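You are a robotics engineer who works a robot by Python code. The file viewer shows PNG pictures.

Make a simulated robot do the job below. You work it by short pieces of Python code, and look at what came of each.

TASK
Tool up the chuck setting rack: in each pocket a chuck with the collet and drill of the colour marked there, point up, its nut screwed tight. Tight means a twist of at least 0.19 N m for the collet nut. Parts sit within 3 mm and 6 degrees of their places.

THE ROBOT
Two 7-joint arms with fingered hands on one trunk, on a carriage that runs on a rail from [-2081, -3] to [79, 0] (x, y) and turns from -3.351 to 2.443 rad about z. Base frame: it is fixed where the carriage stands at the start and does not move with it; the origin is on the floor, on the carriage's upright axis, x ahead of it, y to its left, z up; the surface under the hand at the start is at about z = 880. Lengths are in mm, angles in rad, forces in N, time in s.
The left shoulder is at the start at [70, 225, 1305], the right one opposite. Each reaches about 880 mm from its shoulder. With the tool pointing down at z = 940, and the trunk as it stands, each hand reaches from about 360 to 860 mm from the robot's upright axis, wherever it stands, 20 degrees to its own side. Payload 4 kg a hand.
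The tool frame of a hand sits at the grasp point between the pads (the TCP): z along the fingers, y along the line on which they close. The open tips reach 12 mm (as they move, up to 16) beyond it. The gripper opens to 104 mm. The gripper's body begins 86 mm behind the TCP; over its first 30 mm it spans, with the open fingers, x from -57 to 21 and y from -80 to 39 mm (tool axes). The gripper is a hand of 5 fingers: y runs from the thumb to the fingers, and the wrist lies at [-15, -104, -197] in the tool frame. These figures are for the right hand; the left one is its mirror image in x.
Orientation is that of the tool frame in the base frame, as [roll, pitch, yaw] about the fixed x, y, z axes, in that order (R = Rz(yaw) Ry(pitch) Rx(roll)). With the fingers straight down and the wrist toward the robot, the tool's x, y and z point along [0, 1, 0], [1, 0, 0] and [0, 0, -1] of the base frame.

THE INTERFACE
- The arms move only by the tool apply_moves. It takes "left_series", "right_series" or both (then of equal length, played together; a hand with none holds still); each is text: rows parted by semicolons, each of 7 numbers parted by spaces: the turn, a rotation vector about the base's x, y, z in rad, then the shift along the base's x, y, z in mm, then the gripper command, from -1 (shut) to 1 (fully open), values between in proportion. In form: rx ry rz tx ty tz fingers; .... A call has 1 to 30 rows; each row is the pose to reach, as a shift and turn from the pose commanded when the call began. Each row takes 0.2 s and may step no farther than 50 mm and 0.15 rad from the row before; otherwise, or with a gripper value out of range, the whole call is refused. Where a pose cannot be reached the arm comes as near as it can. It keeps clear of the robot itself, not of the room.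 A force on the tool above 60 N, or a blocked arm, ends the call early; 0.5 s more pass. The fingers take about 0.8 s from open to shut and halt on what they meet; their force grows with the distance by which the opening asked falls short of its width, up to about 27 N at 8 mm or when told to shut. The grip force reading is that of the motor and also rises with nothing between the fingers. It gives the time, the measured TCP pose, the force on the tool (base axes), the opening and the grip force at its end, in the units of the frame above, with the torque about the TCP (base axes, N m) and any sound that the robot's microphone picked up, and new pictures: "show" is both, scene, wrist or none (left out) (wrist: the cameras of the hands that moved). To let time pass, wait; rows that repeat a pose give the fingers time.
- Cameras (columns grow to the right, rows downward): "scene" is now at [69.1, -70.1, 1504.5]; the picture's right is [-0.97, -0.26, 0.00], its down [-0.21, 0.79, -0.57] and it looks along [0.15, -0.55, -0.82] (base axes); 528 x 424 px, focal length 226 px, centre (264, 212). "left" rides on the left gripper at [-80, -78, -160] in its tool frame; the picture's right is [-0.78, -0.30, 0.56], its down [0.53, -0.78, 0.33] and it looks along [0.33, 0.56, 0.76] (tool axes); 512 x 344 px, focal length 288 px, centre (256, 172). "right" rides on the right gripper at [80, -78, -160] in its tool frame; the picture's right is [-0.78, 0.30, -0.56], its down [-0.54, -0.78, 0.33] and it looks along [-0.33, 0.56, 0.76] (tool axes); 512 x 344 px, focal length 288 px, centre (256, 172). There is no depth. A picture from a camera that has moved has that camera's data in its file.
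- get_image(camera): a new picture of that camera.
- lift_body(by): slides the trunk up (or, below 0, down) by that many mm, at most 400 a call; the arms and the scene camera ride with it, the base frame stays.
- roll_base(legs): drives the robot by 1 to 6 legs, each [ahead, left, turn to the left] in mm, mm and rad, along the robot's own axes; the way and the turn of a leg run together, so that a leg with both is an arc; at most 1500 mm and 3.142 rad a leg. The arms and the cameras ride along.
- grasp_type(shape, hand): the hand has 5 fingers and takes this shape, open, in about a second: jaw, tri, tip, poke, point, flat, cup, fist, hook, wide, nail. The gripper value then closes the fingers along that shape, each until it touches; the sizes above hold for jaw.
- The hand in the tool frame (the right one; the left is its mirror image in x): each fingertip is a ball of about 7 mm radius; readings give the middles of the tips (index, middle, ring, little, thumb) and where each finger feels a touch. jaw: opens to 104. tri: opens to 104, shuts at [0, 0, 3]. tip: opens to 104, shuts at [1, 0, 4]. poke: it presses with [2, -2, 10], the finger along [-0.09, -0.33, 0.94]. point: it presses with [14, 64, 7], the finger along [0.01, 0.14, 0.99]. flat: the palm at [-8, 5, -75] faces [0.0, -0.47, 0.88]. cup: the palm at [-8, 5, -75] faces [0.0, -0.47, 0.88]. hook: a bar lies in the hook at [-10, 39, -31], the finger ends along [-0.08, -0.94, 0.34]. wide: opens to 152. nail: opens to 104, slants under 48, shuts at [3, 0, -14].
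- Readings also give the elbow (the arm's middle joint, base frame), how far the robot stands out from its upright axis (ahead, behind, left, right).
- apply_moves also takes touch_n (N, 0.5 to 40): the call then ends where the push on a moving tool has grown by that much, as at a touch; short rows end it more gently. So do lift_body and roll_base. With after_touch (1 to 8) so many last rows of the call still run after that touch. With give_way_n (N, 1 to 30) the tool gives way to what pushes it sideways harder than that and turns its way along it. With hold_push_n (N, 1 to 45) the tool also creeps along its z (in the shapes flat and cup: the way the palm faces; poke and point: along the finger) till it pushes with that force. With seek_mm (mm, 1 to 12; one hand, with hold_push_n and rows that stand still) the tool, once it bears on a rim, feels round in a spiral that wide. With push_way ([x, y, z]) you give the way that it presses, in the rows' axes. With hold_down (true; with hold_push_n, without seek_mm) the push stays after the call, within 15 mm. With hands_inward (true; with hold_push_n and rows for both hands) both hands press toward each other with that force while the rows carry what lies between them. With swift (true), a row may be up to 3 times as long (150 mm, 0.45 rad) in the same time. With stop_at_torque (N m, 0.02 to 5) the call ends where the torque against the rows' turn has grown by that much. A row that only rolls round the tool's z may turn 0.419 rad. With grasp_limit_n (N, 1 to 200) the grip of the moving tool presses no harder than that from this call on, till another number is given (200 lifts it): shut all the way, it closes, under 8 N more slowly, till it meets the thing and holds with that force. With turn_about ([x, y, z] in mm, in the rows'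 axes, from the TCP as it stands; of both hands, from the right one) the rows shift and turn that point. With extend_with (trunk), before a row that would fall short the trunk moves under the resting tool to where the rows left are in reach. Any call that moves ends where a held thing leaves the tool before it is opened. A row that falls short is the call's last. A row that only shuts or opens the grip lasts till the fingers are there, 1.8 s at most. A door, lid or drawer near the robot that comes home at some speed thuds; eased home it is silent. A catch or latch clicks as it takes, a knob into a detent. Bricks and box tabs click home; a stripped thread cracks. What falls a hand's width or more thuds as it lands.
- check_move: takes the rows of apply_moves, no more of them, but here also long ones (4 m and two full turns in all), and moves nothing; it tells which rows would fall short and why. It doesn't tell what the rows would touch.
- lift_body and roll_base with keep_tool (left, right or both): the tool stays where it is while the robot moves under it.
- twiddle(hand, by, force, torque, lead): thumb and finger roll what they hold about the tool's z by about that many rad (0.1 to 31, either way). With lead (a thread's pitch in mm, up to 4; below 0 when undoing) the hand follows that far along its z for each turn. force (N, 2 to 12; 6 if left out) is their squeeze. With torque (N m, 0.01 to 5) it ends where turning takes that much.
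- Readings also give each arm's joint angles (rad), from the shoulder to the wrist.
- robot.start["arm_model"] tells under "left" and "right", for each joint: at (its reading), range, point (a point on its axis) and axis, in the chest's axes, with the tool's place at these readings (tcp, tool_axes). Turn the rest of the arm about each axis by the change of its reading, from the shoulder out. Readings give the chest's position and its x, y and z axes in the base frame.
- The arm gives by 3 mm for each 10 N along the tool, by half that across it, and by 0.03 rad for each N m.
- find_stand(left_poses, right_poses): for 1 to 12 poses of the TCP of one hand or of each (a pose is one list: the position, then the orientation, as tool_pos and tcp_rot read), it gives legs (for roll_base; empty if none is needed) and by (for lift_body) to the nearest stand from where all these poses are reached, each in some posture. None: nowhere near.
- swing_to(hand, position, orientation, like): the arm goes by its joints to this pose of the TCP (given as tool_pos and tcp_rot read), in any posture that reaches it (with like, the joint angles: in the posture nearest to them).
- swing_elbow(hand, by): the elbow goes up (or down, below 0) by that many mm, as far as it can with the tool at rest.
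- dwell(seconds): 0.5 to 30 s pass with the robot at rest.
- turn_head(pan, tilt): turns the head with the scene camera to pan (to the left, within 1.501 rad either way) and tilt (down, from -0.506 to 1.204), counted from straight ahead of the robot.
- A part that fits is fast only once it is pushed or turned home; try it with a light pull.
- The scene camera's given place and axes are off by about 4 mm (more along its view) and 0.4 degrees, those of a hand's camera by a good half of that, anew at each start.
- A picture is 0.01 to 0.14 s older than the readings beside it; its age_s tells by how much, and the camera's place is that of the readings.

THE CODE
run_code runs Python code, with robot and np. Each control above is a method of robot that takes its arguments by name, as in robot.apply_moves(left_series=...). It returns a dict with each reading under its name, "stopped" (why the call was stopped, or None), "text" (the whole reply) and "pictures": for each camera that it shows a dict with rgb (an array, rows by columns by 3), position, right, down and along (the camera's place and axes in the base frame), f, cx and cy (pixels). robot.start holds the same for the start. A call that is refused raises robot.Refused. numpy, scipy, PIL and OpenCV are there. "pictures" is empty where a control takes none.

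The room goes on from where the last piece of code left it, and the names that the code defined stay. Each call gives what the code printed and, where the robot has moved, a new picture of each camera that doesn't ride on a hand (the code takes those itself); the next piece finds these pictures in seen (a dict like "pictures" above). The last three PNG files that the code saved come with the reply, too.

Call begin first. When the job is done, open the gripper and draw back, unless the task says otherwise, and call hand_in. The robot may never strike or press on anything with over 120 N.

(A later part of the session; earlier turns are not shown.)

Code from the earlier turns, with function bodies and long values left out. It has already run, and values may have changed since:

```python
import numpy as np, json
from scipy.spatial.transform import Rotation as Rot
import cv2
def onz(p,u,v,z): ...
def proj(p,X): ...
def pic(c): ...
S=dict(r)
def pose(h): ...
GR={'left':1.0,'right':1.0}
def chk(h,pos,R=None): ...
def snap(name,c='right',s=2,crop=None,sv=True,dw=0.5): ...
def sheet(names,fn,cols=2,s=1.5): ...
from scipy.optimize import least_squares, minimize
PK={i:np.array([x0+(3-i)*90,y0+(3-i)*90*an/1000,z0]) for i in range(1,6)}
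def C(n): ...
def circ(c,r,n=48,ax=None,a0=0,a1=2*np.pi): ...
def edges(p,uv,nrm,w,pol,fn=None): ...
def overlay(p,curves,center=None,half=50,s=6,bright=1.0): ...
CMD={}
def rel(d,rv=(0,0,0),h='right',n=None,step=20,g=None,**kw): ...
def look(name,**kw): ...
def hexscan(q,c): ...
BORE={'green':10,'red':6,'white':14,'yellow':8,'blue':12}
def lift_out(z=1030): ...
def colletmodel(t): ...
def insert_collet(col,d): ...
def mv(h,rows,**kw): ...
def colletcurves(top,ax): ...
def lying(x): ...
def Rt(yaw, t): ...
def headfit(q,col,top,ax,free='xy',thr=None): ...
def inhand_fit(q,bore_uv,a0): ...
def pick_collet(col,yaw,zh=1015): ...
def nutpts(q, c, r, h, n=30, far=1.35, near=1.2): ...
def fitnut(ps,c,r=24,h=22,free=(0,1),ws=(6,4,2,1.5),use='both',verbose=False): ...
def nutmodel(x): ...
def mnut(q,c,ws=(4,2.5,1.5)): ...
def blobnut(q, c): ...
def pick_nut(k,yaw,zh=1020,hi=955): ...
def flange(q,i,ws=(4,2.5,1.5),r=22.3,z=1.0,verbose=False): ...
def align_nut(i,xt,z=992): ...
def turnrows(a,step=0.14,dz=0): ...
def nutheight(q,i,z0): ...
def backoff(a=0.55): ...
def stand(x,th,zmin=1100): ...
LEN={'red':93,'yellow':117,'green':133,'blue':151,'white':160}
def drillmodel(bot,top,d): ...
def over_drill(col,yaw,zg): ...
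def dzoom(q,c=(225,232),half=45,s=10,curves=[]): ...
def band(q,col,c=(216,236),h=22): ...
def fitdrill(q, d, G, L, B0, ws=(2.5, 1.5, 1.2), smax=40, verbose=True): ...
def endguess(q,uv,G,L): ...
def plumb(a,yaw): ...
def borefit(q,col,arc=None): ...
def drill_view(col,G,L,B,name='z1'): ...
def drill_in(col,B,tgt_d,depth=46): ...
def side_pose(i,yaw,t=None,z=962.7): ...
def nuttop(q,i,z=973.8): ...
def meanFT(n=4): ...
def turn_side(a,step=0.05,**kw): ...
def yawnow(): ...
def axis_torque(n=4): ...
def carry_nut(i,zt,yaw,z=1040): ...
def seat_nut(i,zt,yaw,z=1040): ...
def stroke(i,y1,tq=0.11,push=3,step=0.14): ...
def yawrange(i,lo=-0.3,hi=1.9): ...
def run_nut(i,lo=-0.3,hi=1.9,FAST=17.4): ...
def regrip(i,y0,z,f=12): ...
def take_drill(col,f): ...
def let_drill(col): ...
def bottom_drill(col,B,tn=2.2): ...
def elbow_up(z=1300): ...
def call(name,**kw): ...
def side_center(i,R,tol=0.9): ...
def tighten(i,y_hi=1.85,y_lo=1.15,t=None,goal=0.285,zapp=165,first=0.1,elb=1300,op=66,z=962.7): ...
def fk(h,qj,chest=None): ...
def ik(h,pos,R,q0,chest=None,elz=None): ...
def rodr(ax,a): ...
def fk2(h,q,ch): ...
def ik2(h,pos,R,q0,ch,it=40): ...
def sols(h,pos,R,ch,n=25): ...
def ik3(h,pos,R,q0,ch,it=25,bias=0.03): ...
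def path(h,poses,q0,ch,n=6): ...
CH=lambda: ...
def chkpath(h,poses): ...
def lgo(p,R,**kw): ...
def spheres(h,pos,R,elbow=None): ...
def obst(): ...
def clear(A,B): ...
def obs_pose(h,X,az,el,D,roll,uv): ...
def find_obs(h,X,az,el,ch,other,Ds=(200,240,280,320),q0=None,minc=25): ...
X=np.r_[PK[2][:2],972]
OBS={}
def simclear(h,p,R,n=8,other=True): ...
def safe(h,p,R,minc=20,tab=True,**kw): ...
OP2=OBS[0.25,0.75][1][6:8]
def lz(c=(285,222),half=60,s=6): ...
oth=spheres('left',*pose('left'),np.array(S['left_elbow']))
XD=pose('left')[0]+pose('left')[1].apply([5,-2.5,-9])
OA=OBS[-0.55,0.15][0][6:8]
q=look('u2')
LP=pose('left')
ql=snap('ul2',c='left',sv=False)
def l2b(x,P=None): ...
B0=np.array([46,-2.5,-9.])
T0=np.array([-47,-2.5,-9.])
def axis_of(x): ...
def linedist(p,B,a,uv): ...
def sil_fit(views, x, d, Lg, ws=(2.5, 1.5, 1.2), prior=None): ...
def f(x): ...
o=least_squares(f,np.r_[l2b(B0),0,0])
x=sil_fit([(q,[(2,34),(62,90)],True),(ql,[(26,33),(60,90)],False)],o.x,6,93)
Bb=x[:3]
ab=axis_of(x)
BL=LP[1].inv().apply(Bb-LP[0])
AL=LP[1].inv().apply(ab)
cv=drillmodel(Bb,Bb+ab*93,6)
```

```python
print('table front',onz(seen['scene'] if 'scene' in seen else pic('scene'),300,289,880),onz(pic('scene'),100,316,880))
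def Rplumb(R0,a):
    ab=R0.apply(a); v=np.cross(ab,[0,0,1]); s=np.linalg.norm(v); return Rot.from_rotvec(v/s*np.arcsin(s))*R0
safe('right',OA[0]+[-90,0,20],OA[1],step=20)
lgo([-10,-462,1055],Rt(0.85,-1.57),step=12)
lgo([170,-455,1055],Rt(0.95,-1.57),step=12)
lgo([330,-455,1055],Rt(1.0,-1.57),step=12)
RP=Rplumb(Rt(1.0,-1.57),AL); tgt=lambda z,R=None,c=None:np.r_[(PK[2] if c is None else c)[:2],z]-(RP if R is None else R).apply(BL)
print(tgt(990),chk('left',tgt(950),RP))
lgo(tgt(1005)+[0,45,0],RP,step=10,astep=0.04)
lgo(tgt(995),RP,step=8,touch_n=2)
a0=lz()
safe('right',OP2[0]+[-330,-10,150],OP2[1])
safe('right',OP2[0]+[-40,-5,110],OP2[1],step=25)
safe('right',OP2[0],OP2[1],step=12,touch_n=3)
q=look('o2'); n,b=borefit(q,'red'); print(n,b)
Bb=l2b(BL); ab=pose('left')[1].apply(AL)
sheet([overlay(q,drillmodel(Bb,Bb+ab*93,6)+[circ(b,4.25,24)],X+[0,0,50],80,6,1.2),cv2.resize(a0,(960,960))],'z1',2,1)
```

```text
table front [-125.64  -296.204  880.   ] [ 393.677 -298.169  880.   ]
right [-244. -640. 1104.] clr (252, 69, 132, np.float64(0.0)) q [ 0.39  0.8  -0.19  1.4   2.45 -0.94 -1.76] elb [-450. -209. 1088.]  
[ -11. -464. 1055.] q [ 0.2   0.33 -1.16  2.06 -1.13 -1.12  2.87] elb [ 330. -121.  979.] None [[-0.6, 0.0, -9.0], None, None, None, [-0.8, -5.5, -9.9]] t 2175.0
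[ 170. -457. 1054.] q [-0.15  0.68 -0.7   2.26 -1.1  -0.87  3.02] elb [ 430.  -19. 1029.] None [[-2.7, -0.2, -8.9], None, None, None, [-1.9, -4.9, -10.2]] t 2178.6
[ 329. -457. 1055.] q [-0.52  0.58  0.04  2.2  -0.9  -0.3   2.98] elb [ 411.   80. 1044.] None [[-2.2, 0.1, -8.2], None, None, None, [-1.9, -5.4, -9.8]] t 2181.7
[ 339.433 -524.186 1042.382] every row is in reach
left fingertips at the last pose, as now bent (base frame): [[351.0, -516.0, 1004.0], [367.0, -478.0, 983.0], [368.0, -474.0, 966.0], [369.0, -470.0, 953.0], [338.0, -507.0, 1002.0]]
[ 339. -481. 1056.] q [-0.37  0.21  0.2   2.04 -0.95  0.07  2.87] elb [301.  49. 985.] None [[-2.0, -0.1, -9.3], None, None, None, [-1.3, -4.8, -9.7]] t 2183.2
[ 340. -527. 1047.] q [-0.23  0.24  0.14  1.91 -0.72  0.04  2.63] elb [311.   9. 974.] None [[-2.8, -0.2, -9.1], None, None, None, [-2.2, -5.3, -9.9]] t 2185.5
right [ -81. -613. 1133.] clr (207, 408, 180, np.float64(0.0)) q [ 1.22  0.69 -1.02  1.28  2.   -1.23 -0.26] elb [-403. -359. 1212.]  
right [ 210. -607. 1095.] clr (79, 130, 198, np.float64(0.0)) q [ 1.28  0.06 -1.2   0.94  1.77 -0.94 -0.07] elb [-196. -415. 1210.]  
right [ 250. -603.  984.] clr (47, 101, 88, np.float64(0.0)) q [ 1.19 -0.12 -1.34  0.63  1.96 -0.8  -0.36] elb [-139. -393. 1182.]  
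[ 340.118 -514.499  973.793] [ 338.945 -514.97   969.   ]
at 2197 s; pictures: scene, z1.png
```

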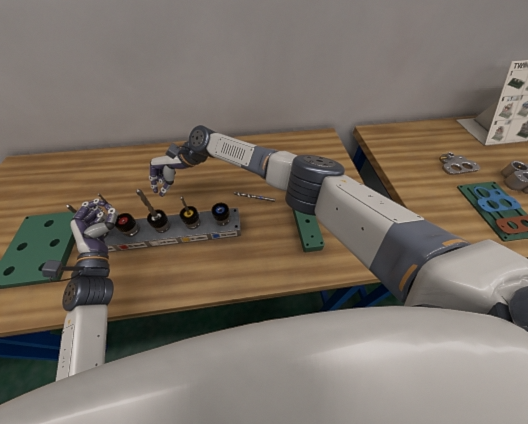

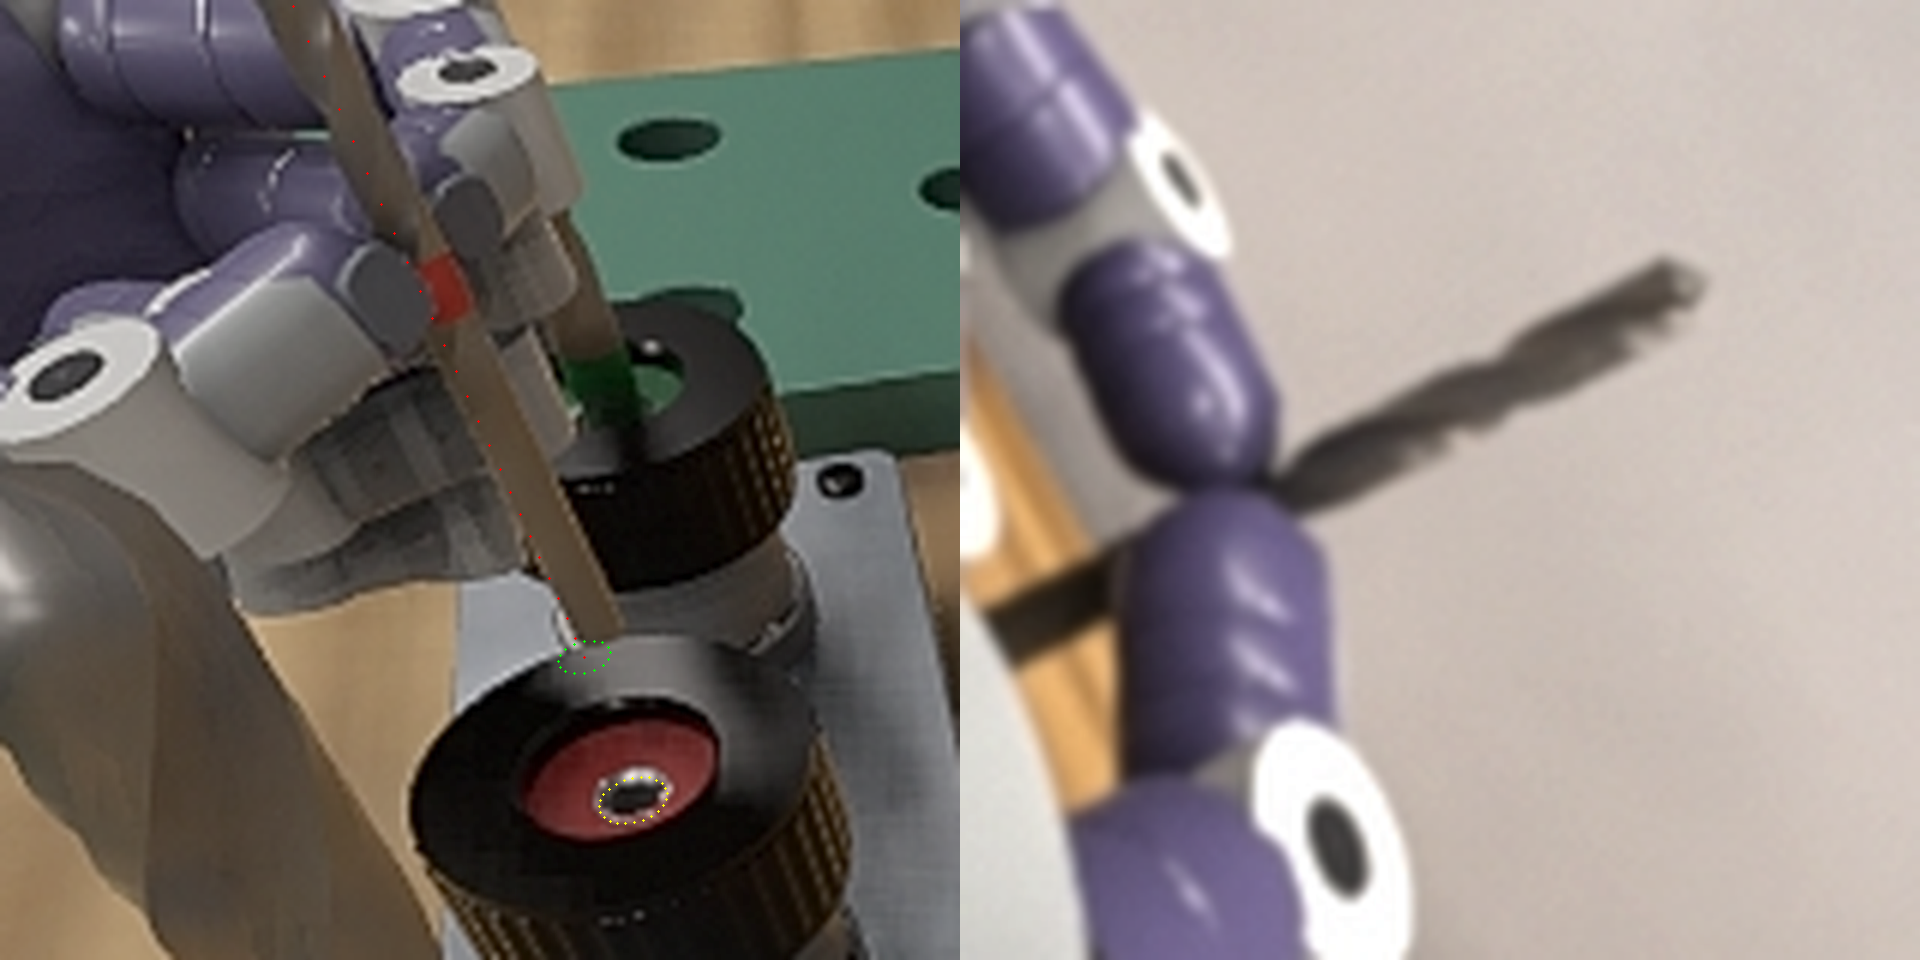

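```python
BL=np.array([-1,-2.8,-9.2])-AL*50.5; print(BL)
lgo(tgt(978,c=np.array([339.3,-514.2])),RP,step=3,touch_n=1.5)
def ins_view(col,BL,AL,hh='left',zend=None,rg=((2,38),(62,90)),dpx=(0,0),nm='z1',ws=(4,2.5,1.5,1.2)):
    d=BORE[col]; Lg=LEN[col]
    q=look('o2') if hh=='left' else snap('o2',c='left',sv=False)
    P=pose(hh); B0=P[0]+P[1].apply(BL); a0=P[1].apply(AL); n,b=borefit(q,col)
    z=B0[2] if zend is None else zend
    Bi=onz(q,*(proj(q,B0)+dpx),z)
    v=B0-q['position']; v[2]=0; v/=np.linalg.norm(v); x0=np.r_[Bi,a0[0]/a0[2],a0[1]/a0[2]]
    x=sil_fit([(q,rg,True)],x0,d,Lg,ws=ws,prior=lambda y:np.r_[(y[2]-z)*0.39,(y[2]-z)*3,((y[3:]-x0[3:])@v[:2])*100])
    Bb=x[:3]; ab=axis_of(x)
    print('  kin end',B0,'seen end',Bb,'axis',ab,'kin axis',a0,'\n  nut',n[:2],'bore',b[:2],'d_bore',(b-Bb)[:2],'d_nut',(n-Bb)[:2])
    sheet([overlay(q,drillmodel(Bb,Bb+ab*Lg,d)+[circ(b,d/2+1.25,24),circ(n,24.8)],Bb+ab*Lg*0.4,72,6,1.3),overlay(q,drillmodel(Bb,Bb+ab*Lg,d)[:2]+[circ(b,d/2+1.25,24)],b+[0,0,4],24,18,1.3)],nm,2,1)
    return Bb,ab,n,b,q
Bb,ab,n,b,q=ins_view('red',BL,AL)
```

```text
[ 48.784  -4.436 -17.516]
t=2199.8 pos=[335.6, -524.9, 1027.8] rot=[0.225, 1.405, -1.919] F=[1.1, -0.1, 0.3] T=[0.03, -0.03, 0.02] w=1.2 gf=4.8 stop=stopped in row 7 (left hand): the force on the tool changed by as much as was asked; the commanded pose now lies on the row's line, as far along as the tool got {'left_touch': [[-2.0, 0.0, -8.9], None, None, None, [-1.3, -5.2, -9.8]]}
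[ 336. -525. 1028.] q [-0.23  0.19  0.16  1.86 -0.65  0.11  2.52] elb [298.   6. 970.] stopped in row 7 (left hand): the force on the tool changed by as much as was asked; the commanded pose now lies on the row's line, as far along as the tool got [[-2.0, 0.0, -8.9], None, None, None, [-1.3, -5.2, -9.8]] t 2199.8
Traceback (most recent call last):
  File "code155", line 2, in <module>
    lgo(tgt(978,c=np.array([339.3,-514.2])),RP,step=3,touch_n=1.5)
    ~~~^^^^^^^^^^^^^^^^^^^^^^^^^^^^^^^^^^^^^^^^^^^^^^^^^^^^^^^^^^^
  File "code134", line 3, in lgo
    if r['stopped']: raise RuntimeError(r['stopped'])
                     ^^^^^^^^^^^^^^^^^^^^^^^^^^^^^^^^
RuntimeError: stopped in row 7 (left hand): the force on the tool changed by as much as was asked; the commanded pose now lies on the row's line, as far along as the tool got
at 2200 s; pictures: scene
```

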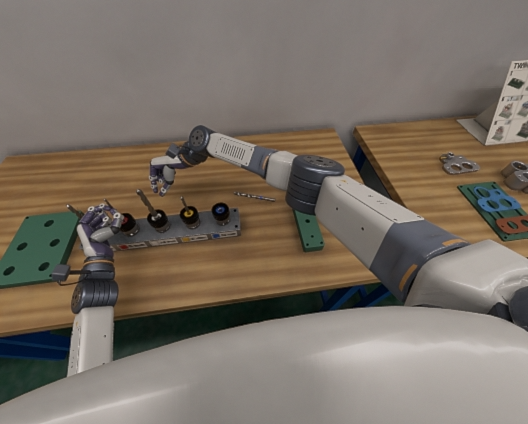

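```python
def ins_view(col,BL,AL,hh='left',zend=None,rg=((2,38),(62,90)),dpx=(0,0),nm='z1',ws=(4,2.5,1.5,1.2)):
    d=BORE[col]; Lg=LEN[col]
    q=look('o2') if hh=='left' else snap('o2',c='left',sv=False)
    P=pose(hh); B0=P[0]+P[1].apply(BL); a0=P[1].apply(AL); n,b=borefit(q,col)
    z=B0[2] if zend is None else zend
    Bi=onz(q,*(proj(q,B0)+dpx),z)
    v=B0-q['position']; v[2]=0; v/=np.linalg.norm(v); x0=np.r_[Bi,a0[0]/a0[2],a0[1]/a0[2]]
    x=sil_fit([(q,rg,True)],x0,d,Lg,ws=ws,prior=lambda y:np.r_[(y[2]-z)*0.39,(y[2]-z)*3,((y[3:]-x0[3:])@v[:2])*100])
    Bb=x[:3]; ab=axis_of(x)
    print('  kin end',B0,'seen end',Bb,'axis',ab,'kin axis',a0,'\n  nut',n[:2],'bore',b[:2],'d_bore',(b-Bb)[:2],'d_nut',(n-Bb)[:2])
    sheet([overlay(q,drillmodel(Bb,Bb+ab*Lg,d)+[circ(b,d/2+1.25,24),circ(n,24.8)],Bb+ab*Lg*0.4,72,6,1.3),overlay(q,drillmodel(Bb,Bb+ab*Lg,d)[:2]+[circ(b,d/2+1.25,24)],b+[0,0,4],24,18,1.3)],nm,2,1)
    return Bb,ab,n,b,q
Bb,ab,n,b,q=ins_view('red',BL,AL); print(S['left_mean force'],S.get('left_touch'))
```

```text
sil [ 339.414 -517.273  976.691   -0.012    0.028] n 91 mad 0.25
  kin end [ 338.541 -515.578  976.704] seen end [ 339.414 -517.273  976.691] axis [-0.012  0.028  1.   ] kin axis [-0.006 -0.001  1.   ] 
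  nut [ 340.028 -514.529] bore [ 339.016 -514.866] d_bore [-0.397  2.407] d_nut [0.614 2.745]
[0.74, 0.95, 0.45] [[-1.9, 0.2, -8.9], None, None, [37.1, -0.1, -45.9], [-2.5, -4.5, -10.0]]
at 2200 s; pictures: scene, z1.png
```

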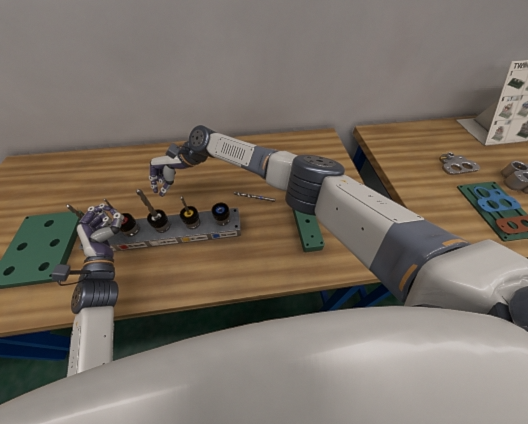

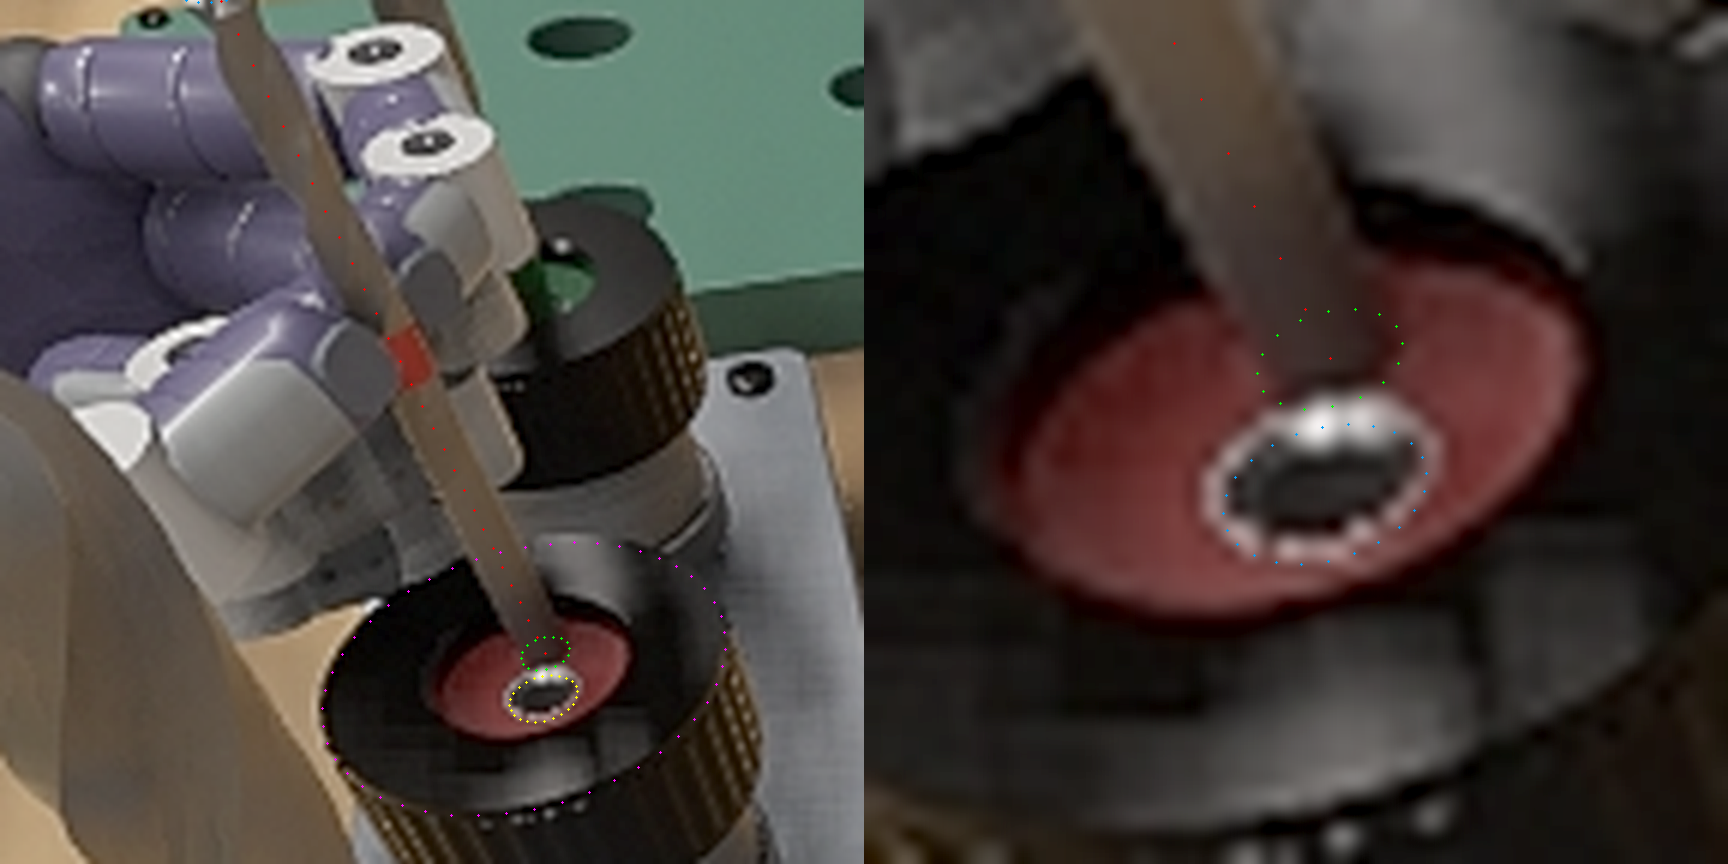

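```python
def about(hh,Xb,rv,d,n=3,**kw):
    p0,R0=CMD[hh]; off=np.array(Xb)-pose(hh)[0]; rows=[]
    for k in range(1,n+1):
        r_=np.array(rv)*k/n; rows.append([*r_,*(np.array(d)*k/n+off-Rot.from_rotvec(r_).apply(off)),GR[hh]])
    return mv(hh,rows,**kw)
P=pose('left'); BL=P[1].inv().apply(Bb-P[0]); AL=P[1].inv().apply(ab); print(BL,AL)
about('left',Bb,np.cross(ab,[0,0,1]),[0.3,2.6,0.5])
Bb,ab,n,b,q=ins_view('red',BL,AL); print(S['left_mean force'],S.get('left_touch'),S['right_fingertips'],S['right_grip_width'])
```

```text
[ 49.01   -2.788 -16.585] [-0.99   0.011  0.144]
  sil [ 338.878 -514.6    977.373    0.001    0.001] n 90 mad 0.26
  kin end [ 339.826 -514.089  977.388] seen end [ 338.878 -514.6    977.373] axis [0.001 0.001 1.   ] kin axis [ 0.001 -0.001  1.   ] 
  nut [ 340.022 -514.455] bore [ 339.    -514.799] d_bore [ 0.122 -0.199] d_nut [1.144 0.145]
[-0.09, 0.31, -0.19] [[-2.4, -0.5, -8.9], None, None, None, [-2.2, -4.8, -11.0]] [[1.1, 9.5, 3.9], [-9.2, -3.5, -46.8], [-25.5, -6.8, -54.6], [-37.5, -8.1, -61.5], [-0.6, -11.2, 2.5]] 4.7
at 2202 s; pictures: scene, z1.png
```

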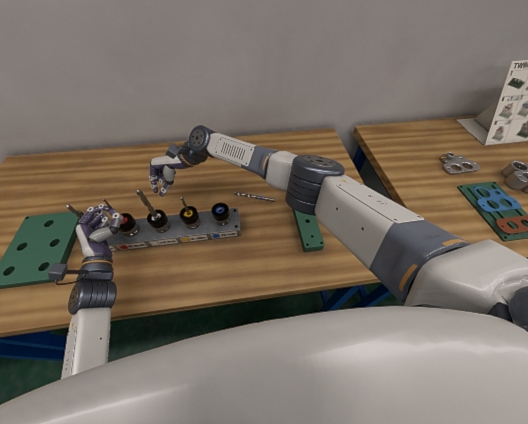

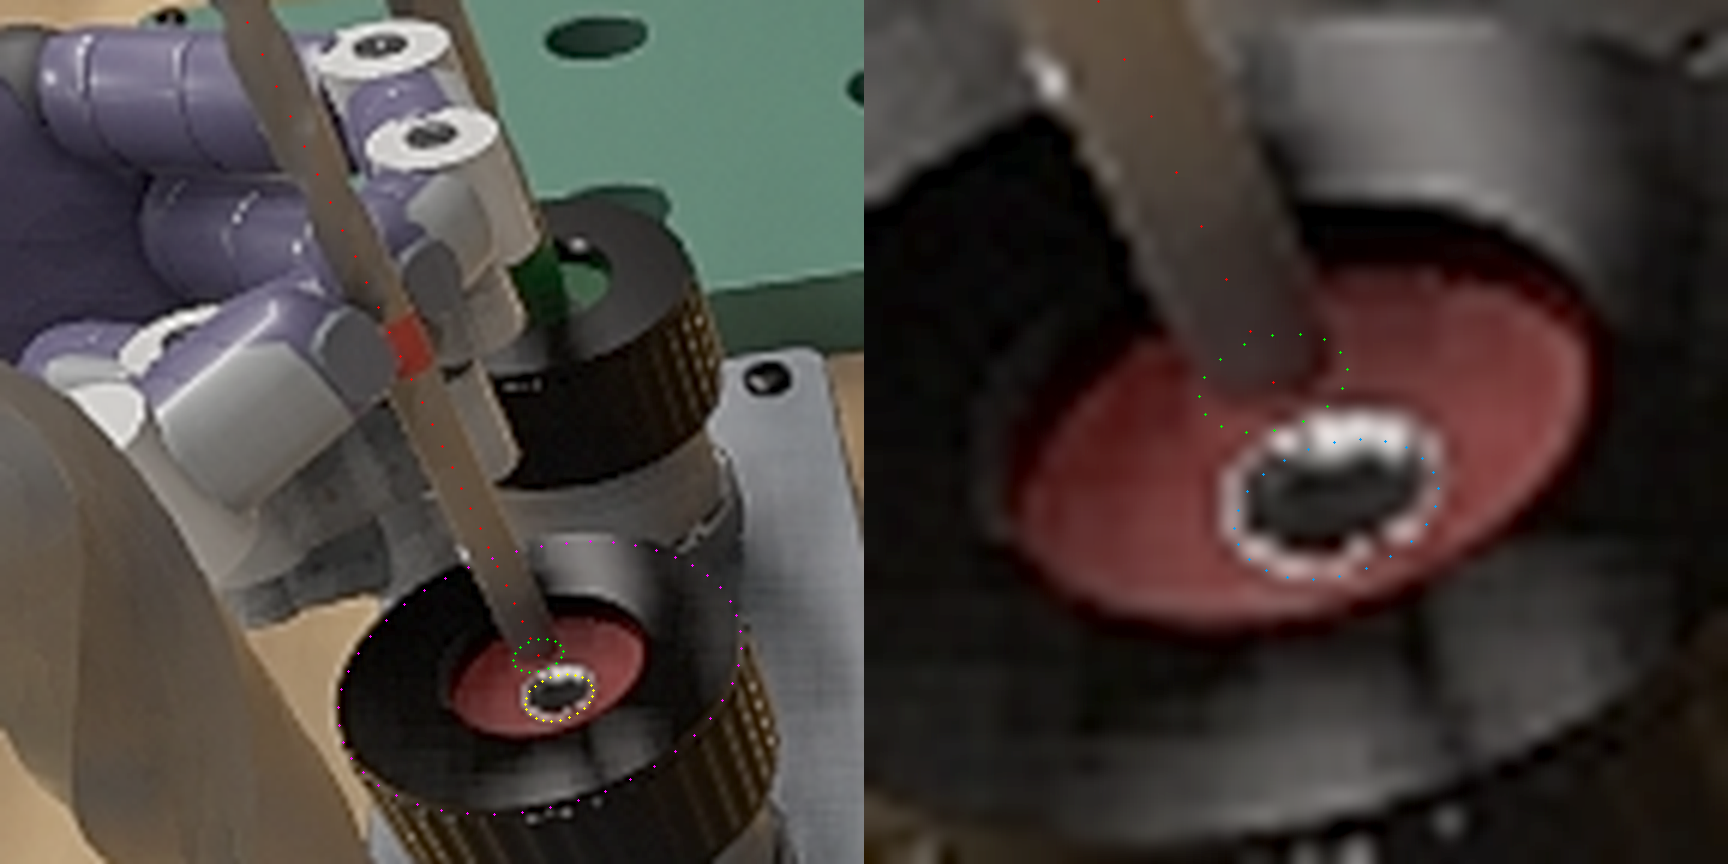

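```python
for k in range(3):
    r=rel([0,0,-2.5],h='left',n=3,touch_n=3); call('dwell',seconds=0.8)
    print(l2b(BL),S['left_mean force'],S['left_torque'],S.get('left_touch'),r['stopped'])
    if r['stopped'] or np.linalg.norm(S['left_mean force'])>2.5: break
Bb,ab,n,b,q=ins_view('red',BL,AL)
```

```text
[ 340.126 -516.889  974.588] [-0.29, -0.34, -0.17] [-0.01, 0.0, -0.01] [[-1.8, -0.6, -9.3], None, None, None, [-2.0, -4.7, -10.5]] None
[ 340.626 -515.589  971.788] [0.15, 0.09, -0.18] [-0.01, 0.0, 0.01] [[-1.2, 0.8, -8.8], None, None, None, [-1.7, -4.7, -9.5]] None
[ 340.426 -514.989  969.988] [-0.33, -0.05, -0.45] [0.0, 0.0, 0.03] [[-1.6, -0.4, -9.6], None, None, None, [-1.6, -4.8, -9.9]] None
  sil [ 338.242 -515.59   969.976    0.002    0.001] n 88 mad 0.2
  kin end [ 340.526 -514.889  969.988] seen end [ 338.242 -515.59   969.976] axis [0.002 0.001 1.   ] kin axis [ 0.001 -0.001  1.   ] 
  nut [ 340.022 -514.449] bore [ 338.951 -514.891] d_bore [0.708 0.699] d_nut [1.779 1.141]
at 2207 s; pictures: scene, z1.png
```

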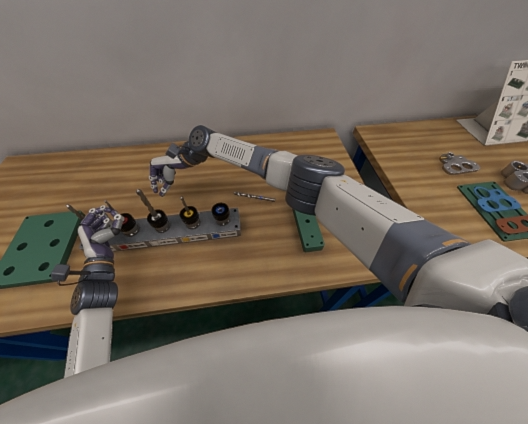

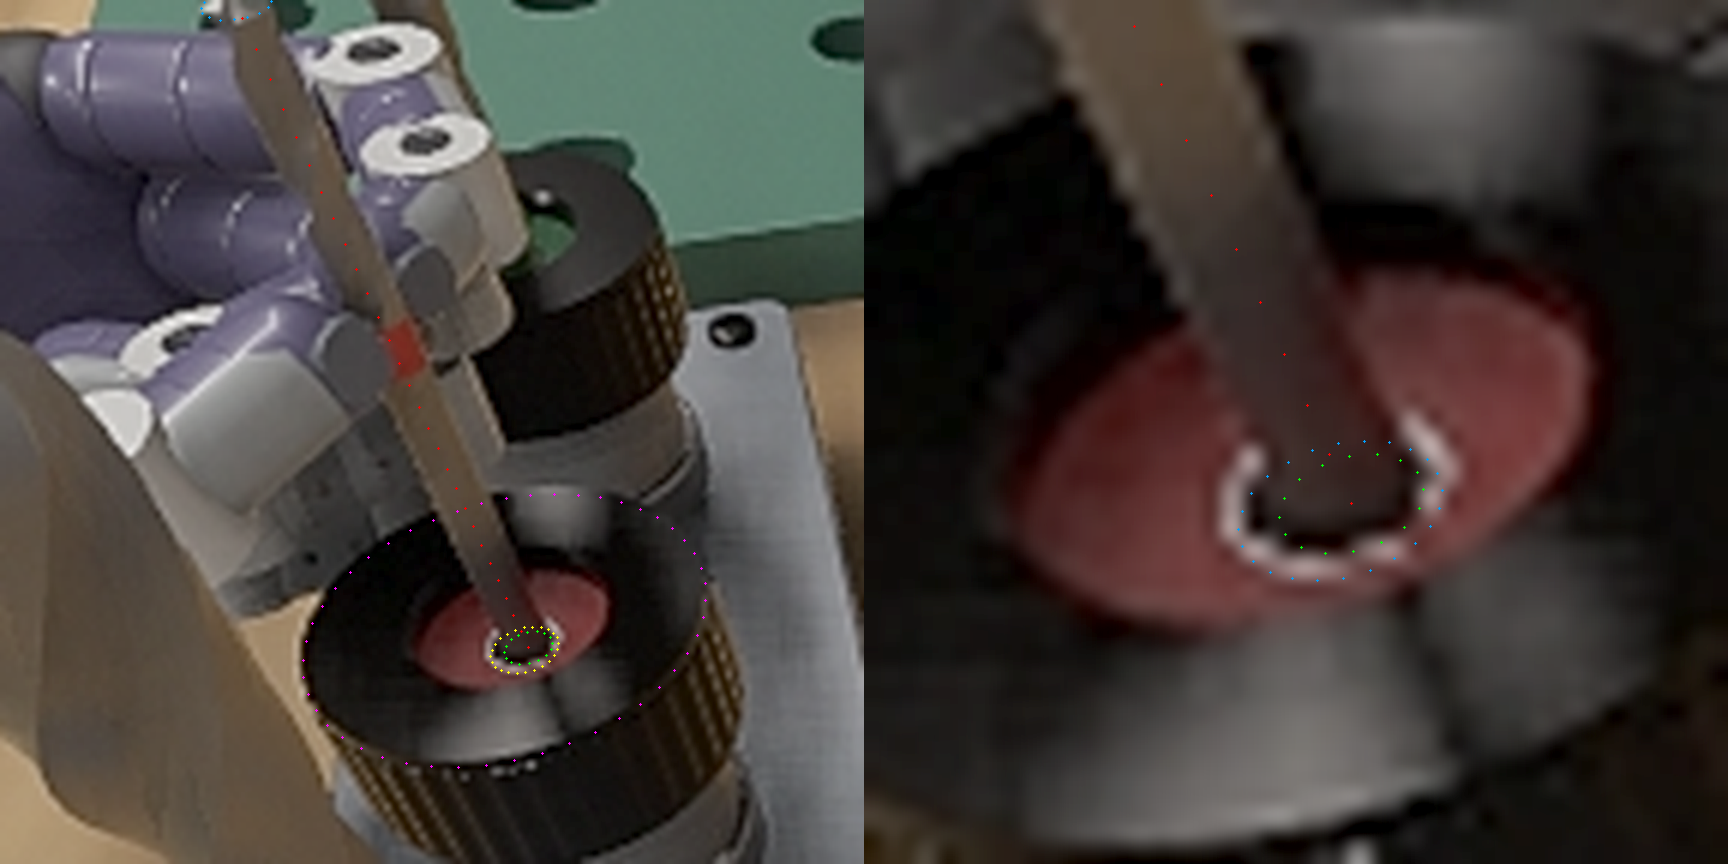

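```python
rel([-0.1,0.6,0],h='left')
for k in range(6):
    r=rel([0,0,-2.5],h='left',n=3,touch_n=3); call('dwell',seconds=0.8)
    print(l2b(BL),S['left_mean force'],S['left_torque'],S.get('left_touch'),r['stopped'])
    if r['stopped'] or np.linalg.norm(S['left_mean force'])>2.5: break
q=look('o3'); Bb=l2b(BL); ab=pose('left')[1].apply(AL)
sheet([overlay(q,[],X+[0,0,25],72,6,1.3),overlay(q,[],X,24,18,1.3)],'z1',2,1)
```

```text
[ 340.126 -514.289  966.588] [-0.23, 0.28, 0.21] [0.03, 0.04, -0.01] [[-2.3, 0.1, -9.0], None, None, None, [-1.1, -5.2, -10.1]] None
[ 340.426 -514.189  964.788] [0.01, -0.25, -0.06] [0.01, 0.01, -0.01] [[-3.0, 0.1, -9.4], None, None, None, [-1.8, -5.2, -9.8]] None
[ 341.366 -514.051  964.597] [0.46, 0.67, 0.43] [0.0, -0.03, 0.01] [[-0.3, 0.1, -9.4], None, None, None, [-2.2, -5.2, -9.5]] stopped in row 3 (left hand): the force on the tool changed by as much as was asked; the commanded pose now lies on the row's line, as far along as the tool got
at 2214 s; pictures: scene, z1.png
```

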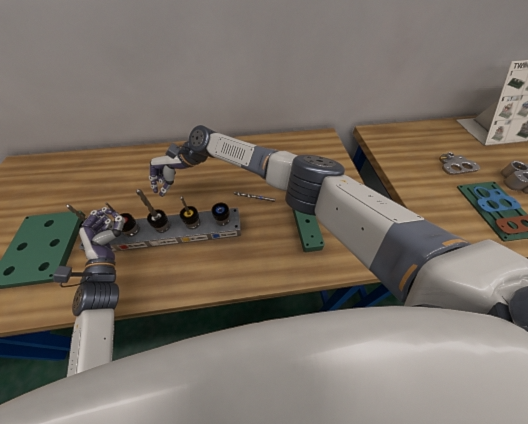

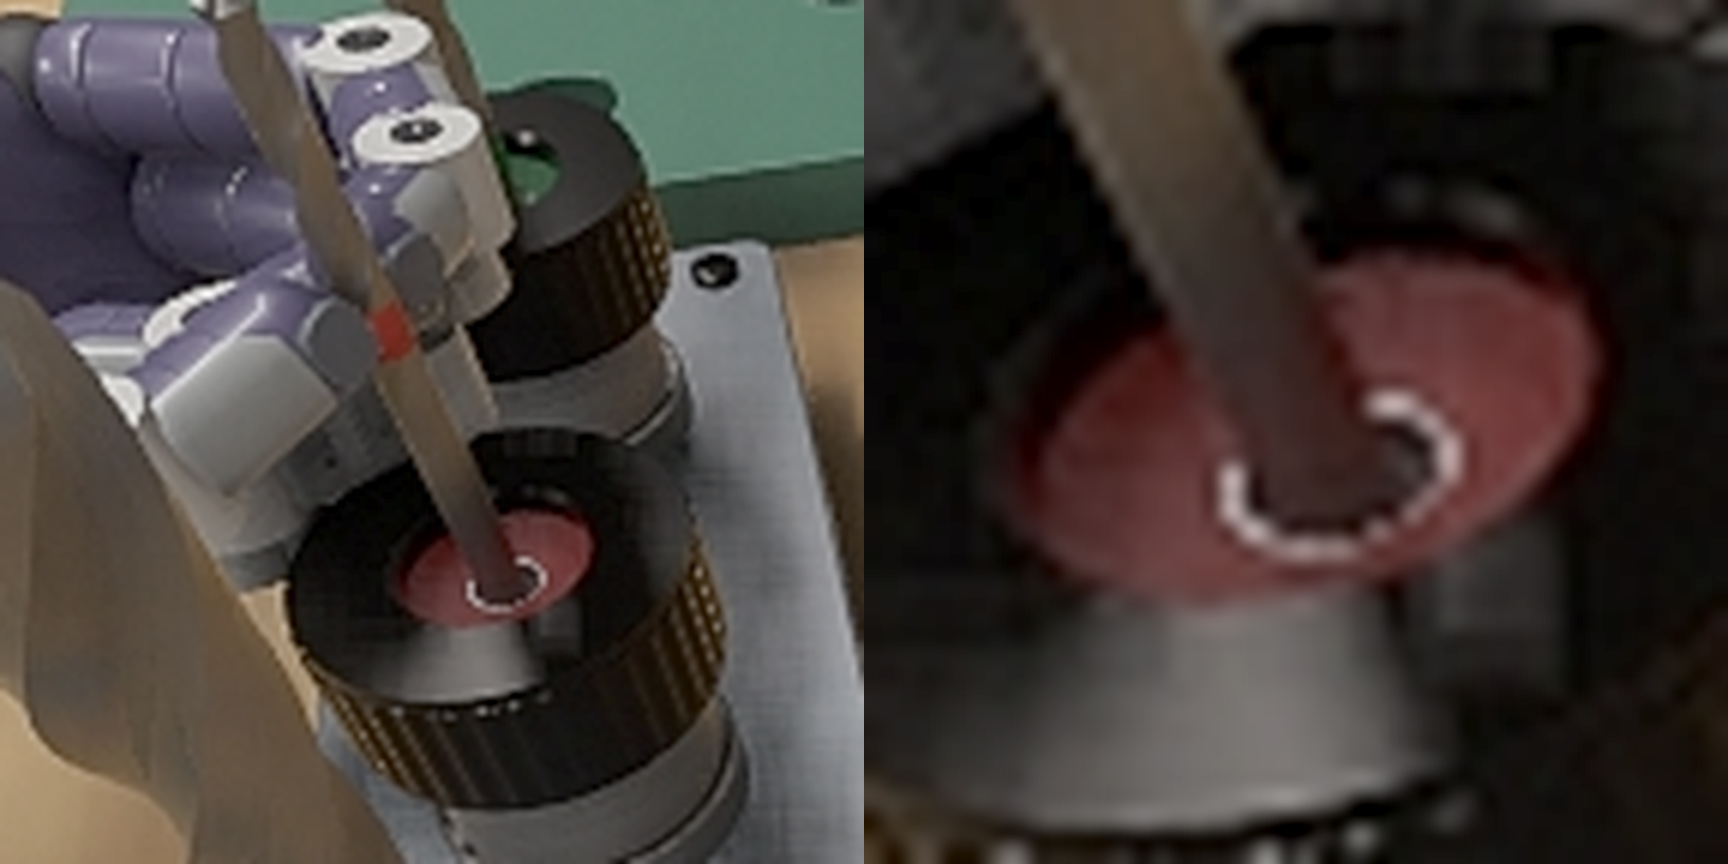

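```python
for k in range(2):
    r=rel([-0.3,-0.3,-1.5],h='left',n=3,touch_n=6); call('dwell',seconds=0.8)
    print(l2b(BL),S['left_mean force'],S['left_torque'],S.get('left_touch'),r['stopped'],S['left_fingertips'])
    if r['stopped'] or np.linalg.norm(S['left_mean force'])>2.5: break
q=look('o3'); 
sheet([overlay(q,[],X+[0,0,25],72,6,1.3),overlay(q,[],X,24,18,1.3),cv2.resize(lz(),(864,864))],'z1',3,0.75)
```

```text
[ 341.848 -513.887  964.309] [2.49, 0.26, 2.64] [0.03, -0.17, -0.05] [[-0.4, -0.3, -8.7], None, [34.5, 7.2, -37.8], None, [-1.6, -4.2, -8.8]] None [[-3.7, 5.1, -14.1], [8.8, -3.2, -57.8], [24.7, -4.2, -62.8], [36.7, -6.4, -69.3], [-2.8, -10.8, -15.2]]
at 2217 s; pictures: scene, z1.png
```

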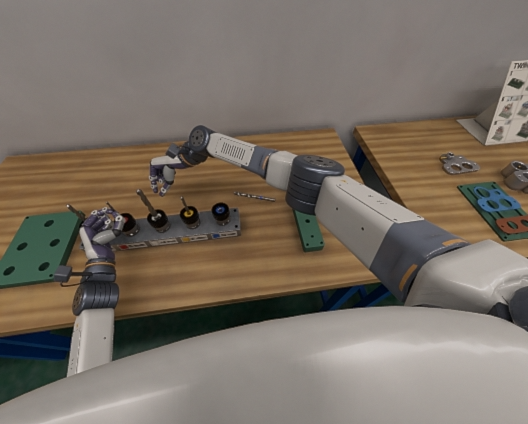

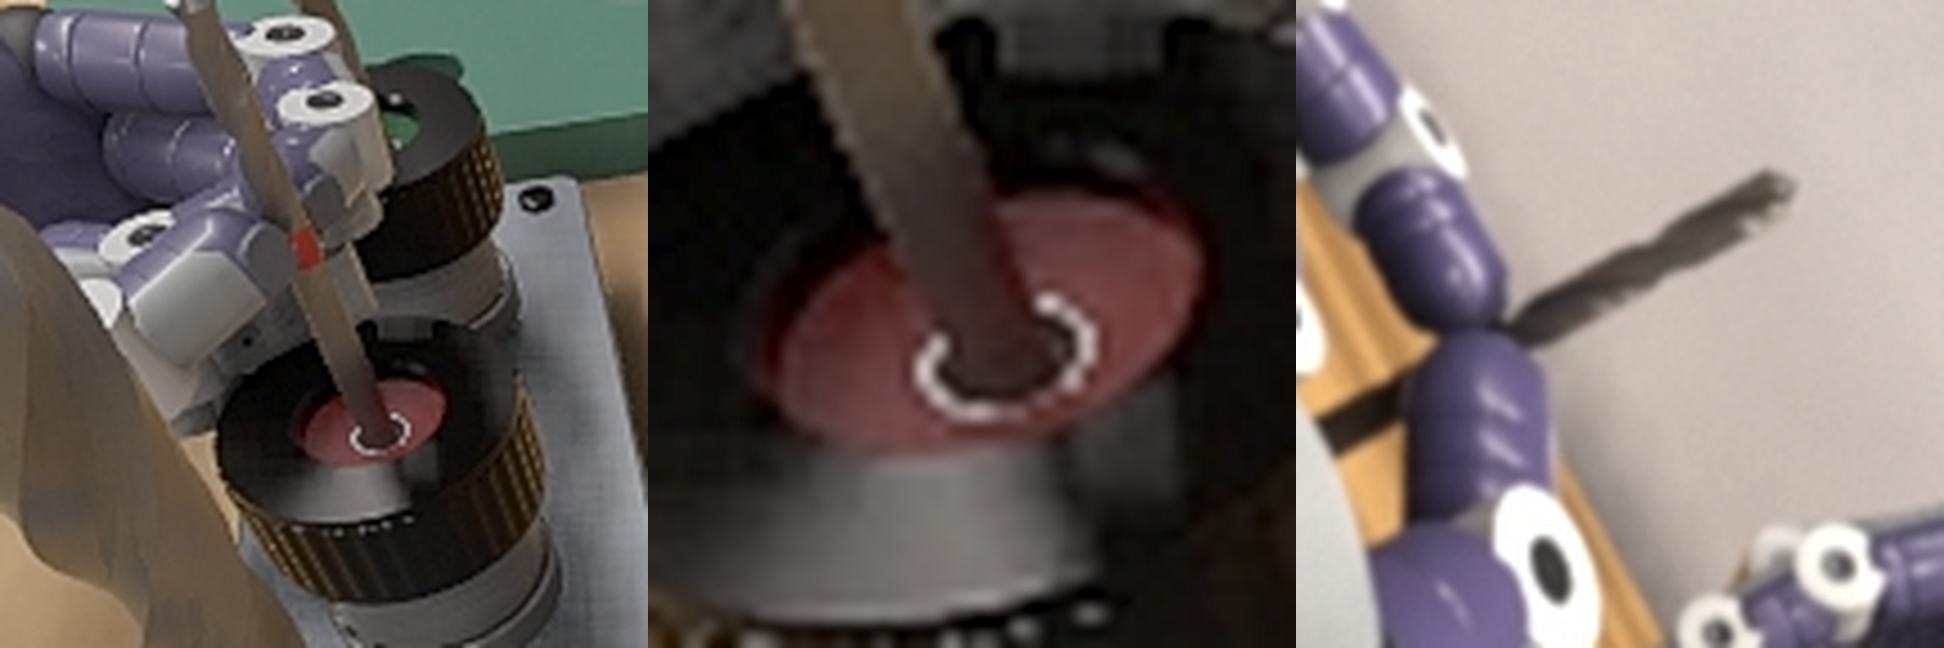

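```python
rel([0.2,0.1,1.2],h='left')
mv('left',[[0,0,0,0,0,0,-1]]*3,grasp_limit_n=3); call('dwell',seconds=0.6)
GLp=np.array([-1.5,-2.5,-9.2]); print(l2b(GLp),S['left_mean force'],S['left_grasp_force'],S.get('left_touch'))
ims=[]
for k in range(2):
    about('left',l2b(GLp),pose('left')[1].apply([0,0.06,0]),[0,0,-1.5],n=5,touch_n=4); call('dwell',seconds=0.6)
    print(l2b(GLp),S['left_mean force'],S['left_torque'],S.get('left_touch'),S['stopped'] if 'stopped' in S else '')
    q=look('o3'); ims.append(overlay(q,drillmodel(np.r_[339.3,-514.6,962],np.r_[339.3,-514.6,1055],6)[:1],X+[0,0,25],72,6,1.3))
sheet(ims+[cv2.resize(lz(),(864,864))],'z1',3,0.75)
```

```text
[ 339.819 -512.502 1015.154] [1.11, 1.69, 1.62] 3.3 [[-1.2, 0.3, -8.6], None, [34.0, 8.3, -36.7], None, [-1.8, -5.3, -9.7]]
[ 340.202 -515.122 1013.401] [0.28, 0.23, 0.06] [-0.02, 0.0, 0.01] [[-1.2, -0.1, -8.9], None, None, None, [-0.8, -4.7, -8.9]] None
[ 339.559 -515.267 1011.046] [-0.45, -0.02, -0.08] [-0.01, 0.0, -0.03] [[-1.5, 0.3, -9.0], None, None, None, [-0.8, -4.8, -8.3]] None
at 2224 s; pictures: scene, z1.png
```

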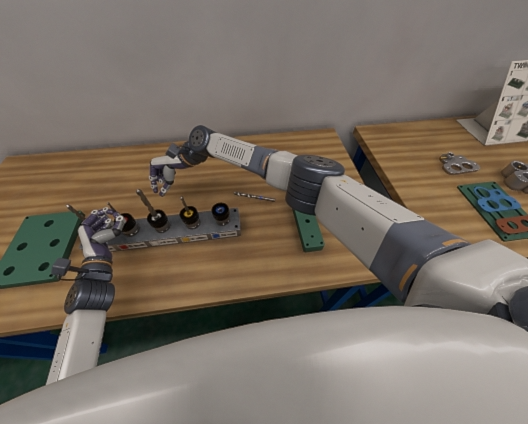

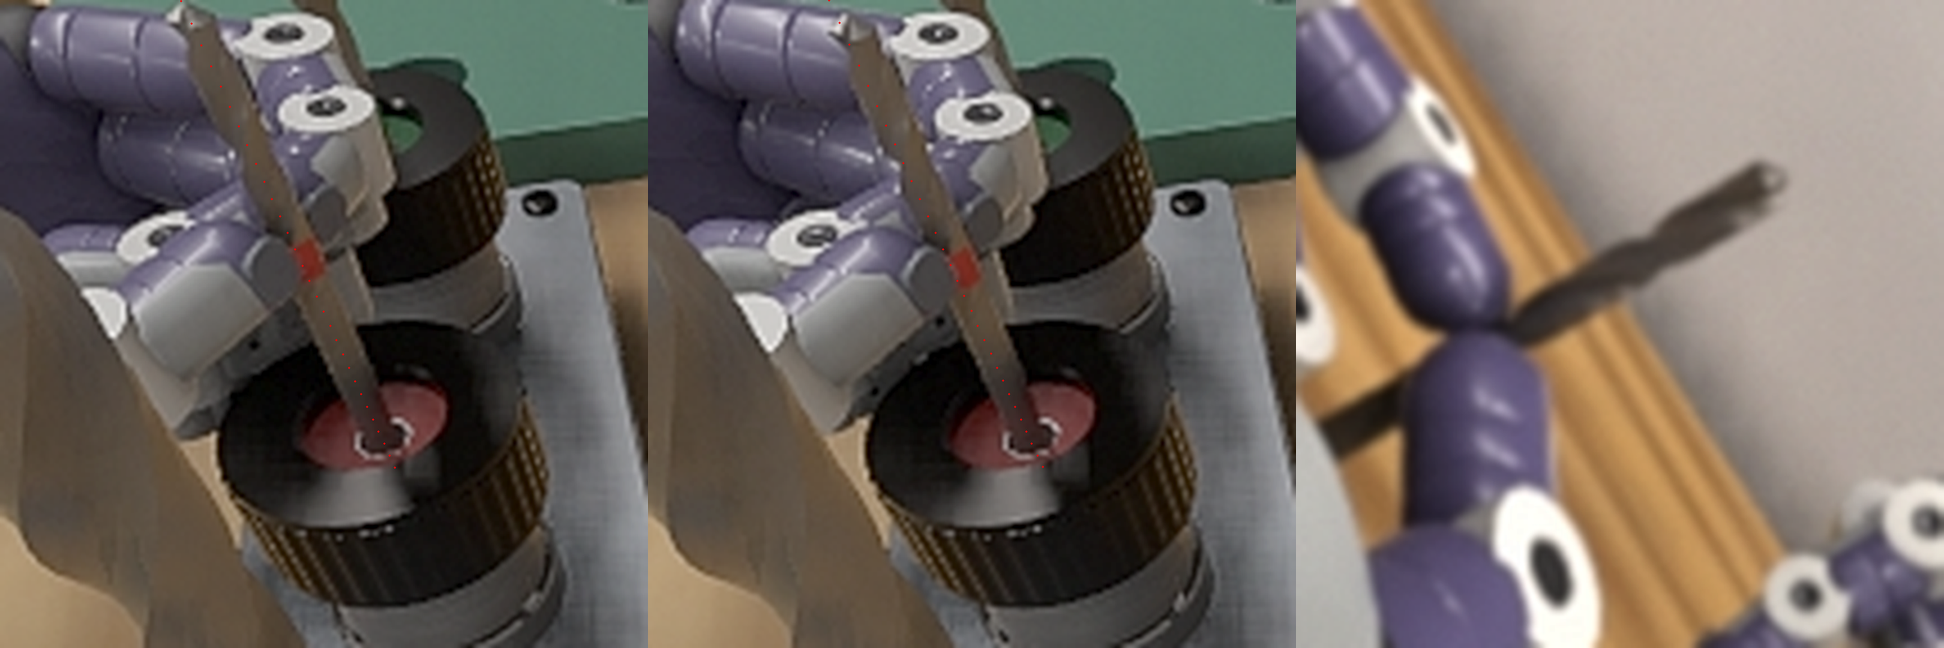

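```python
for k in range(5):
    r=about('left',l2b(GLp),pose('left')[1].apply([0,0.06,0]),[0,0.1,-4],n=5,touch_n=3); call('dwell',seconds=0.6)
    print(l2b(GLp),S['left_mean force'],S.get('left_touch'),r['stopped'],S['left_joint angles'])
    if r['stopped']: break
q=look('o3')
sheet([overlay(q,drillmodel(np.r_[339.3,-514.6,940],np.r_[339.3,-514.6,1033],6)[:1],X+[0,0,25],72,6,1.3),cv2.resize(lz(),(864,864))],'z1',2,1)
```

```text
[ 340.4   -514.735 1007.967] [-0.14, -0.13, 0.25] [[-2.2, 0.4, -8.8], None, None, None, [-1.2, -5.1, -9.6]] None [-0.272, 0.407, 0.026, 1.927, -0.588, -0.152, 2.527]
[ 339.723 -514.14  1003.335] [-0.52, 0.28, -0.08] [[-1.6, 1.2, -8.8], None, None, None, [-0.6, -5.5, -8.7]] None [-0.276, 0.482, -0.017, 1.95, -0.55, -0.236, 2.519]
[ 340.607 -514.859 1000.359] [-0.14, -0.24, -0.04] [[-1.5, -0.4, -9.1], None, None, None, [0.2, -4.5, -7.9]] None [-0.272, 0.541, -0.056, 1.969, -0.517, -0.311, 2.498]
[ 340.411 -513.205  997.052] [-0.07, 0.24, -0.39] [[-1.6, -0.6, -9.1], None, None, None, [1.3, -6.8, -6.8]] None [-0.265, 0.6, -0.093, 1.988, -0.475, -0.382, 2.477]
[ 340.204 -513.409  991.906] [0.01, 0.78, 0.44] [[-3.6, -0.7, -8.6], None, None, None, [-2.3, -4.5, -8.2]] None [-0.251, 0.668, -0.14, 2.004, -0.436, -0.459, 2.464]
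at 2235 s; pictures: scene, z1.png
```

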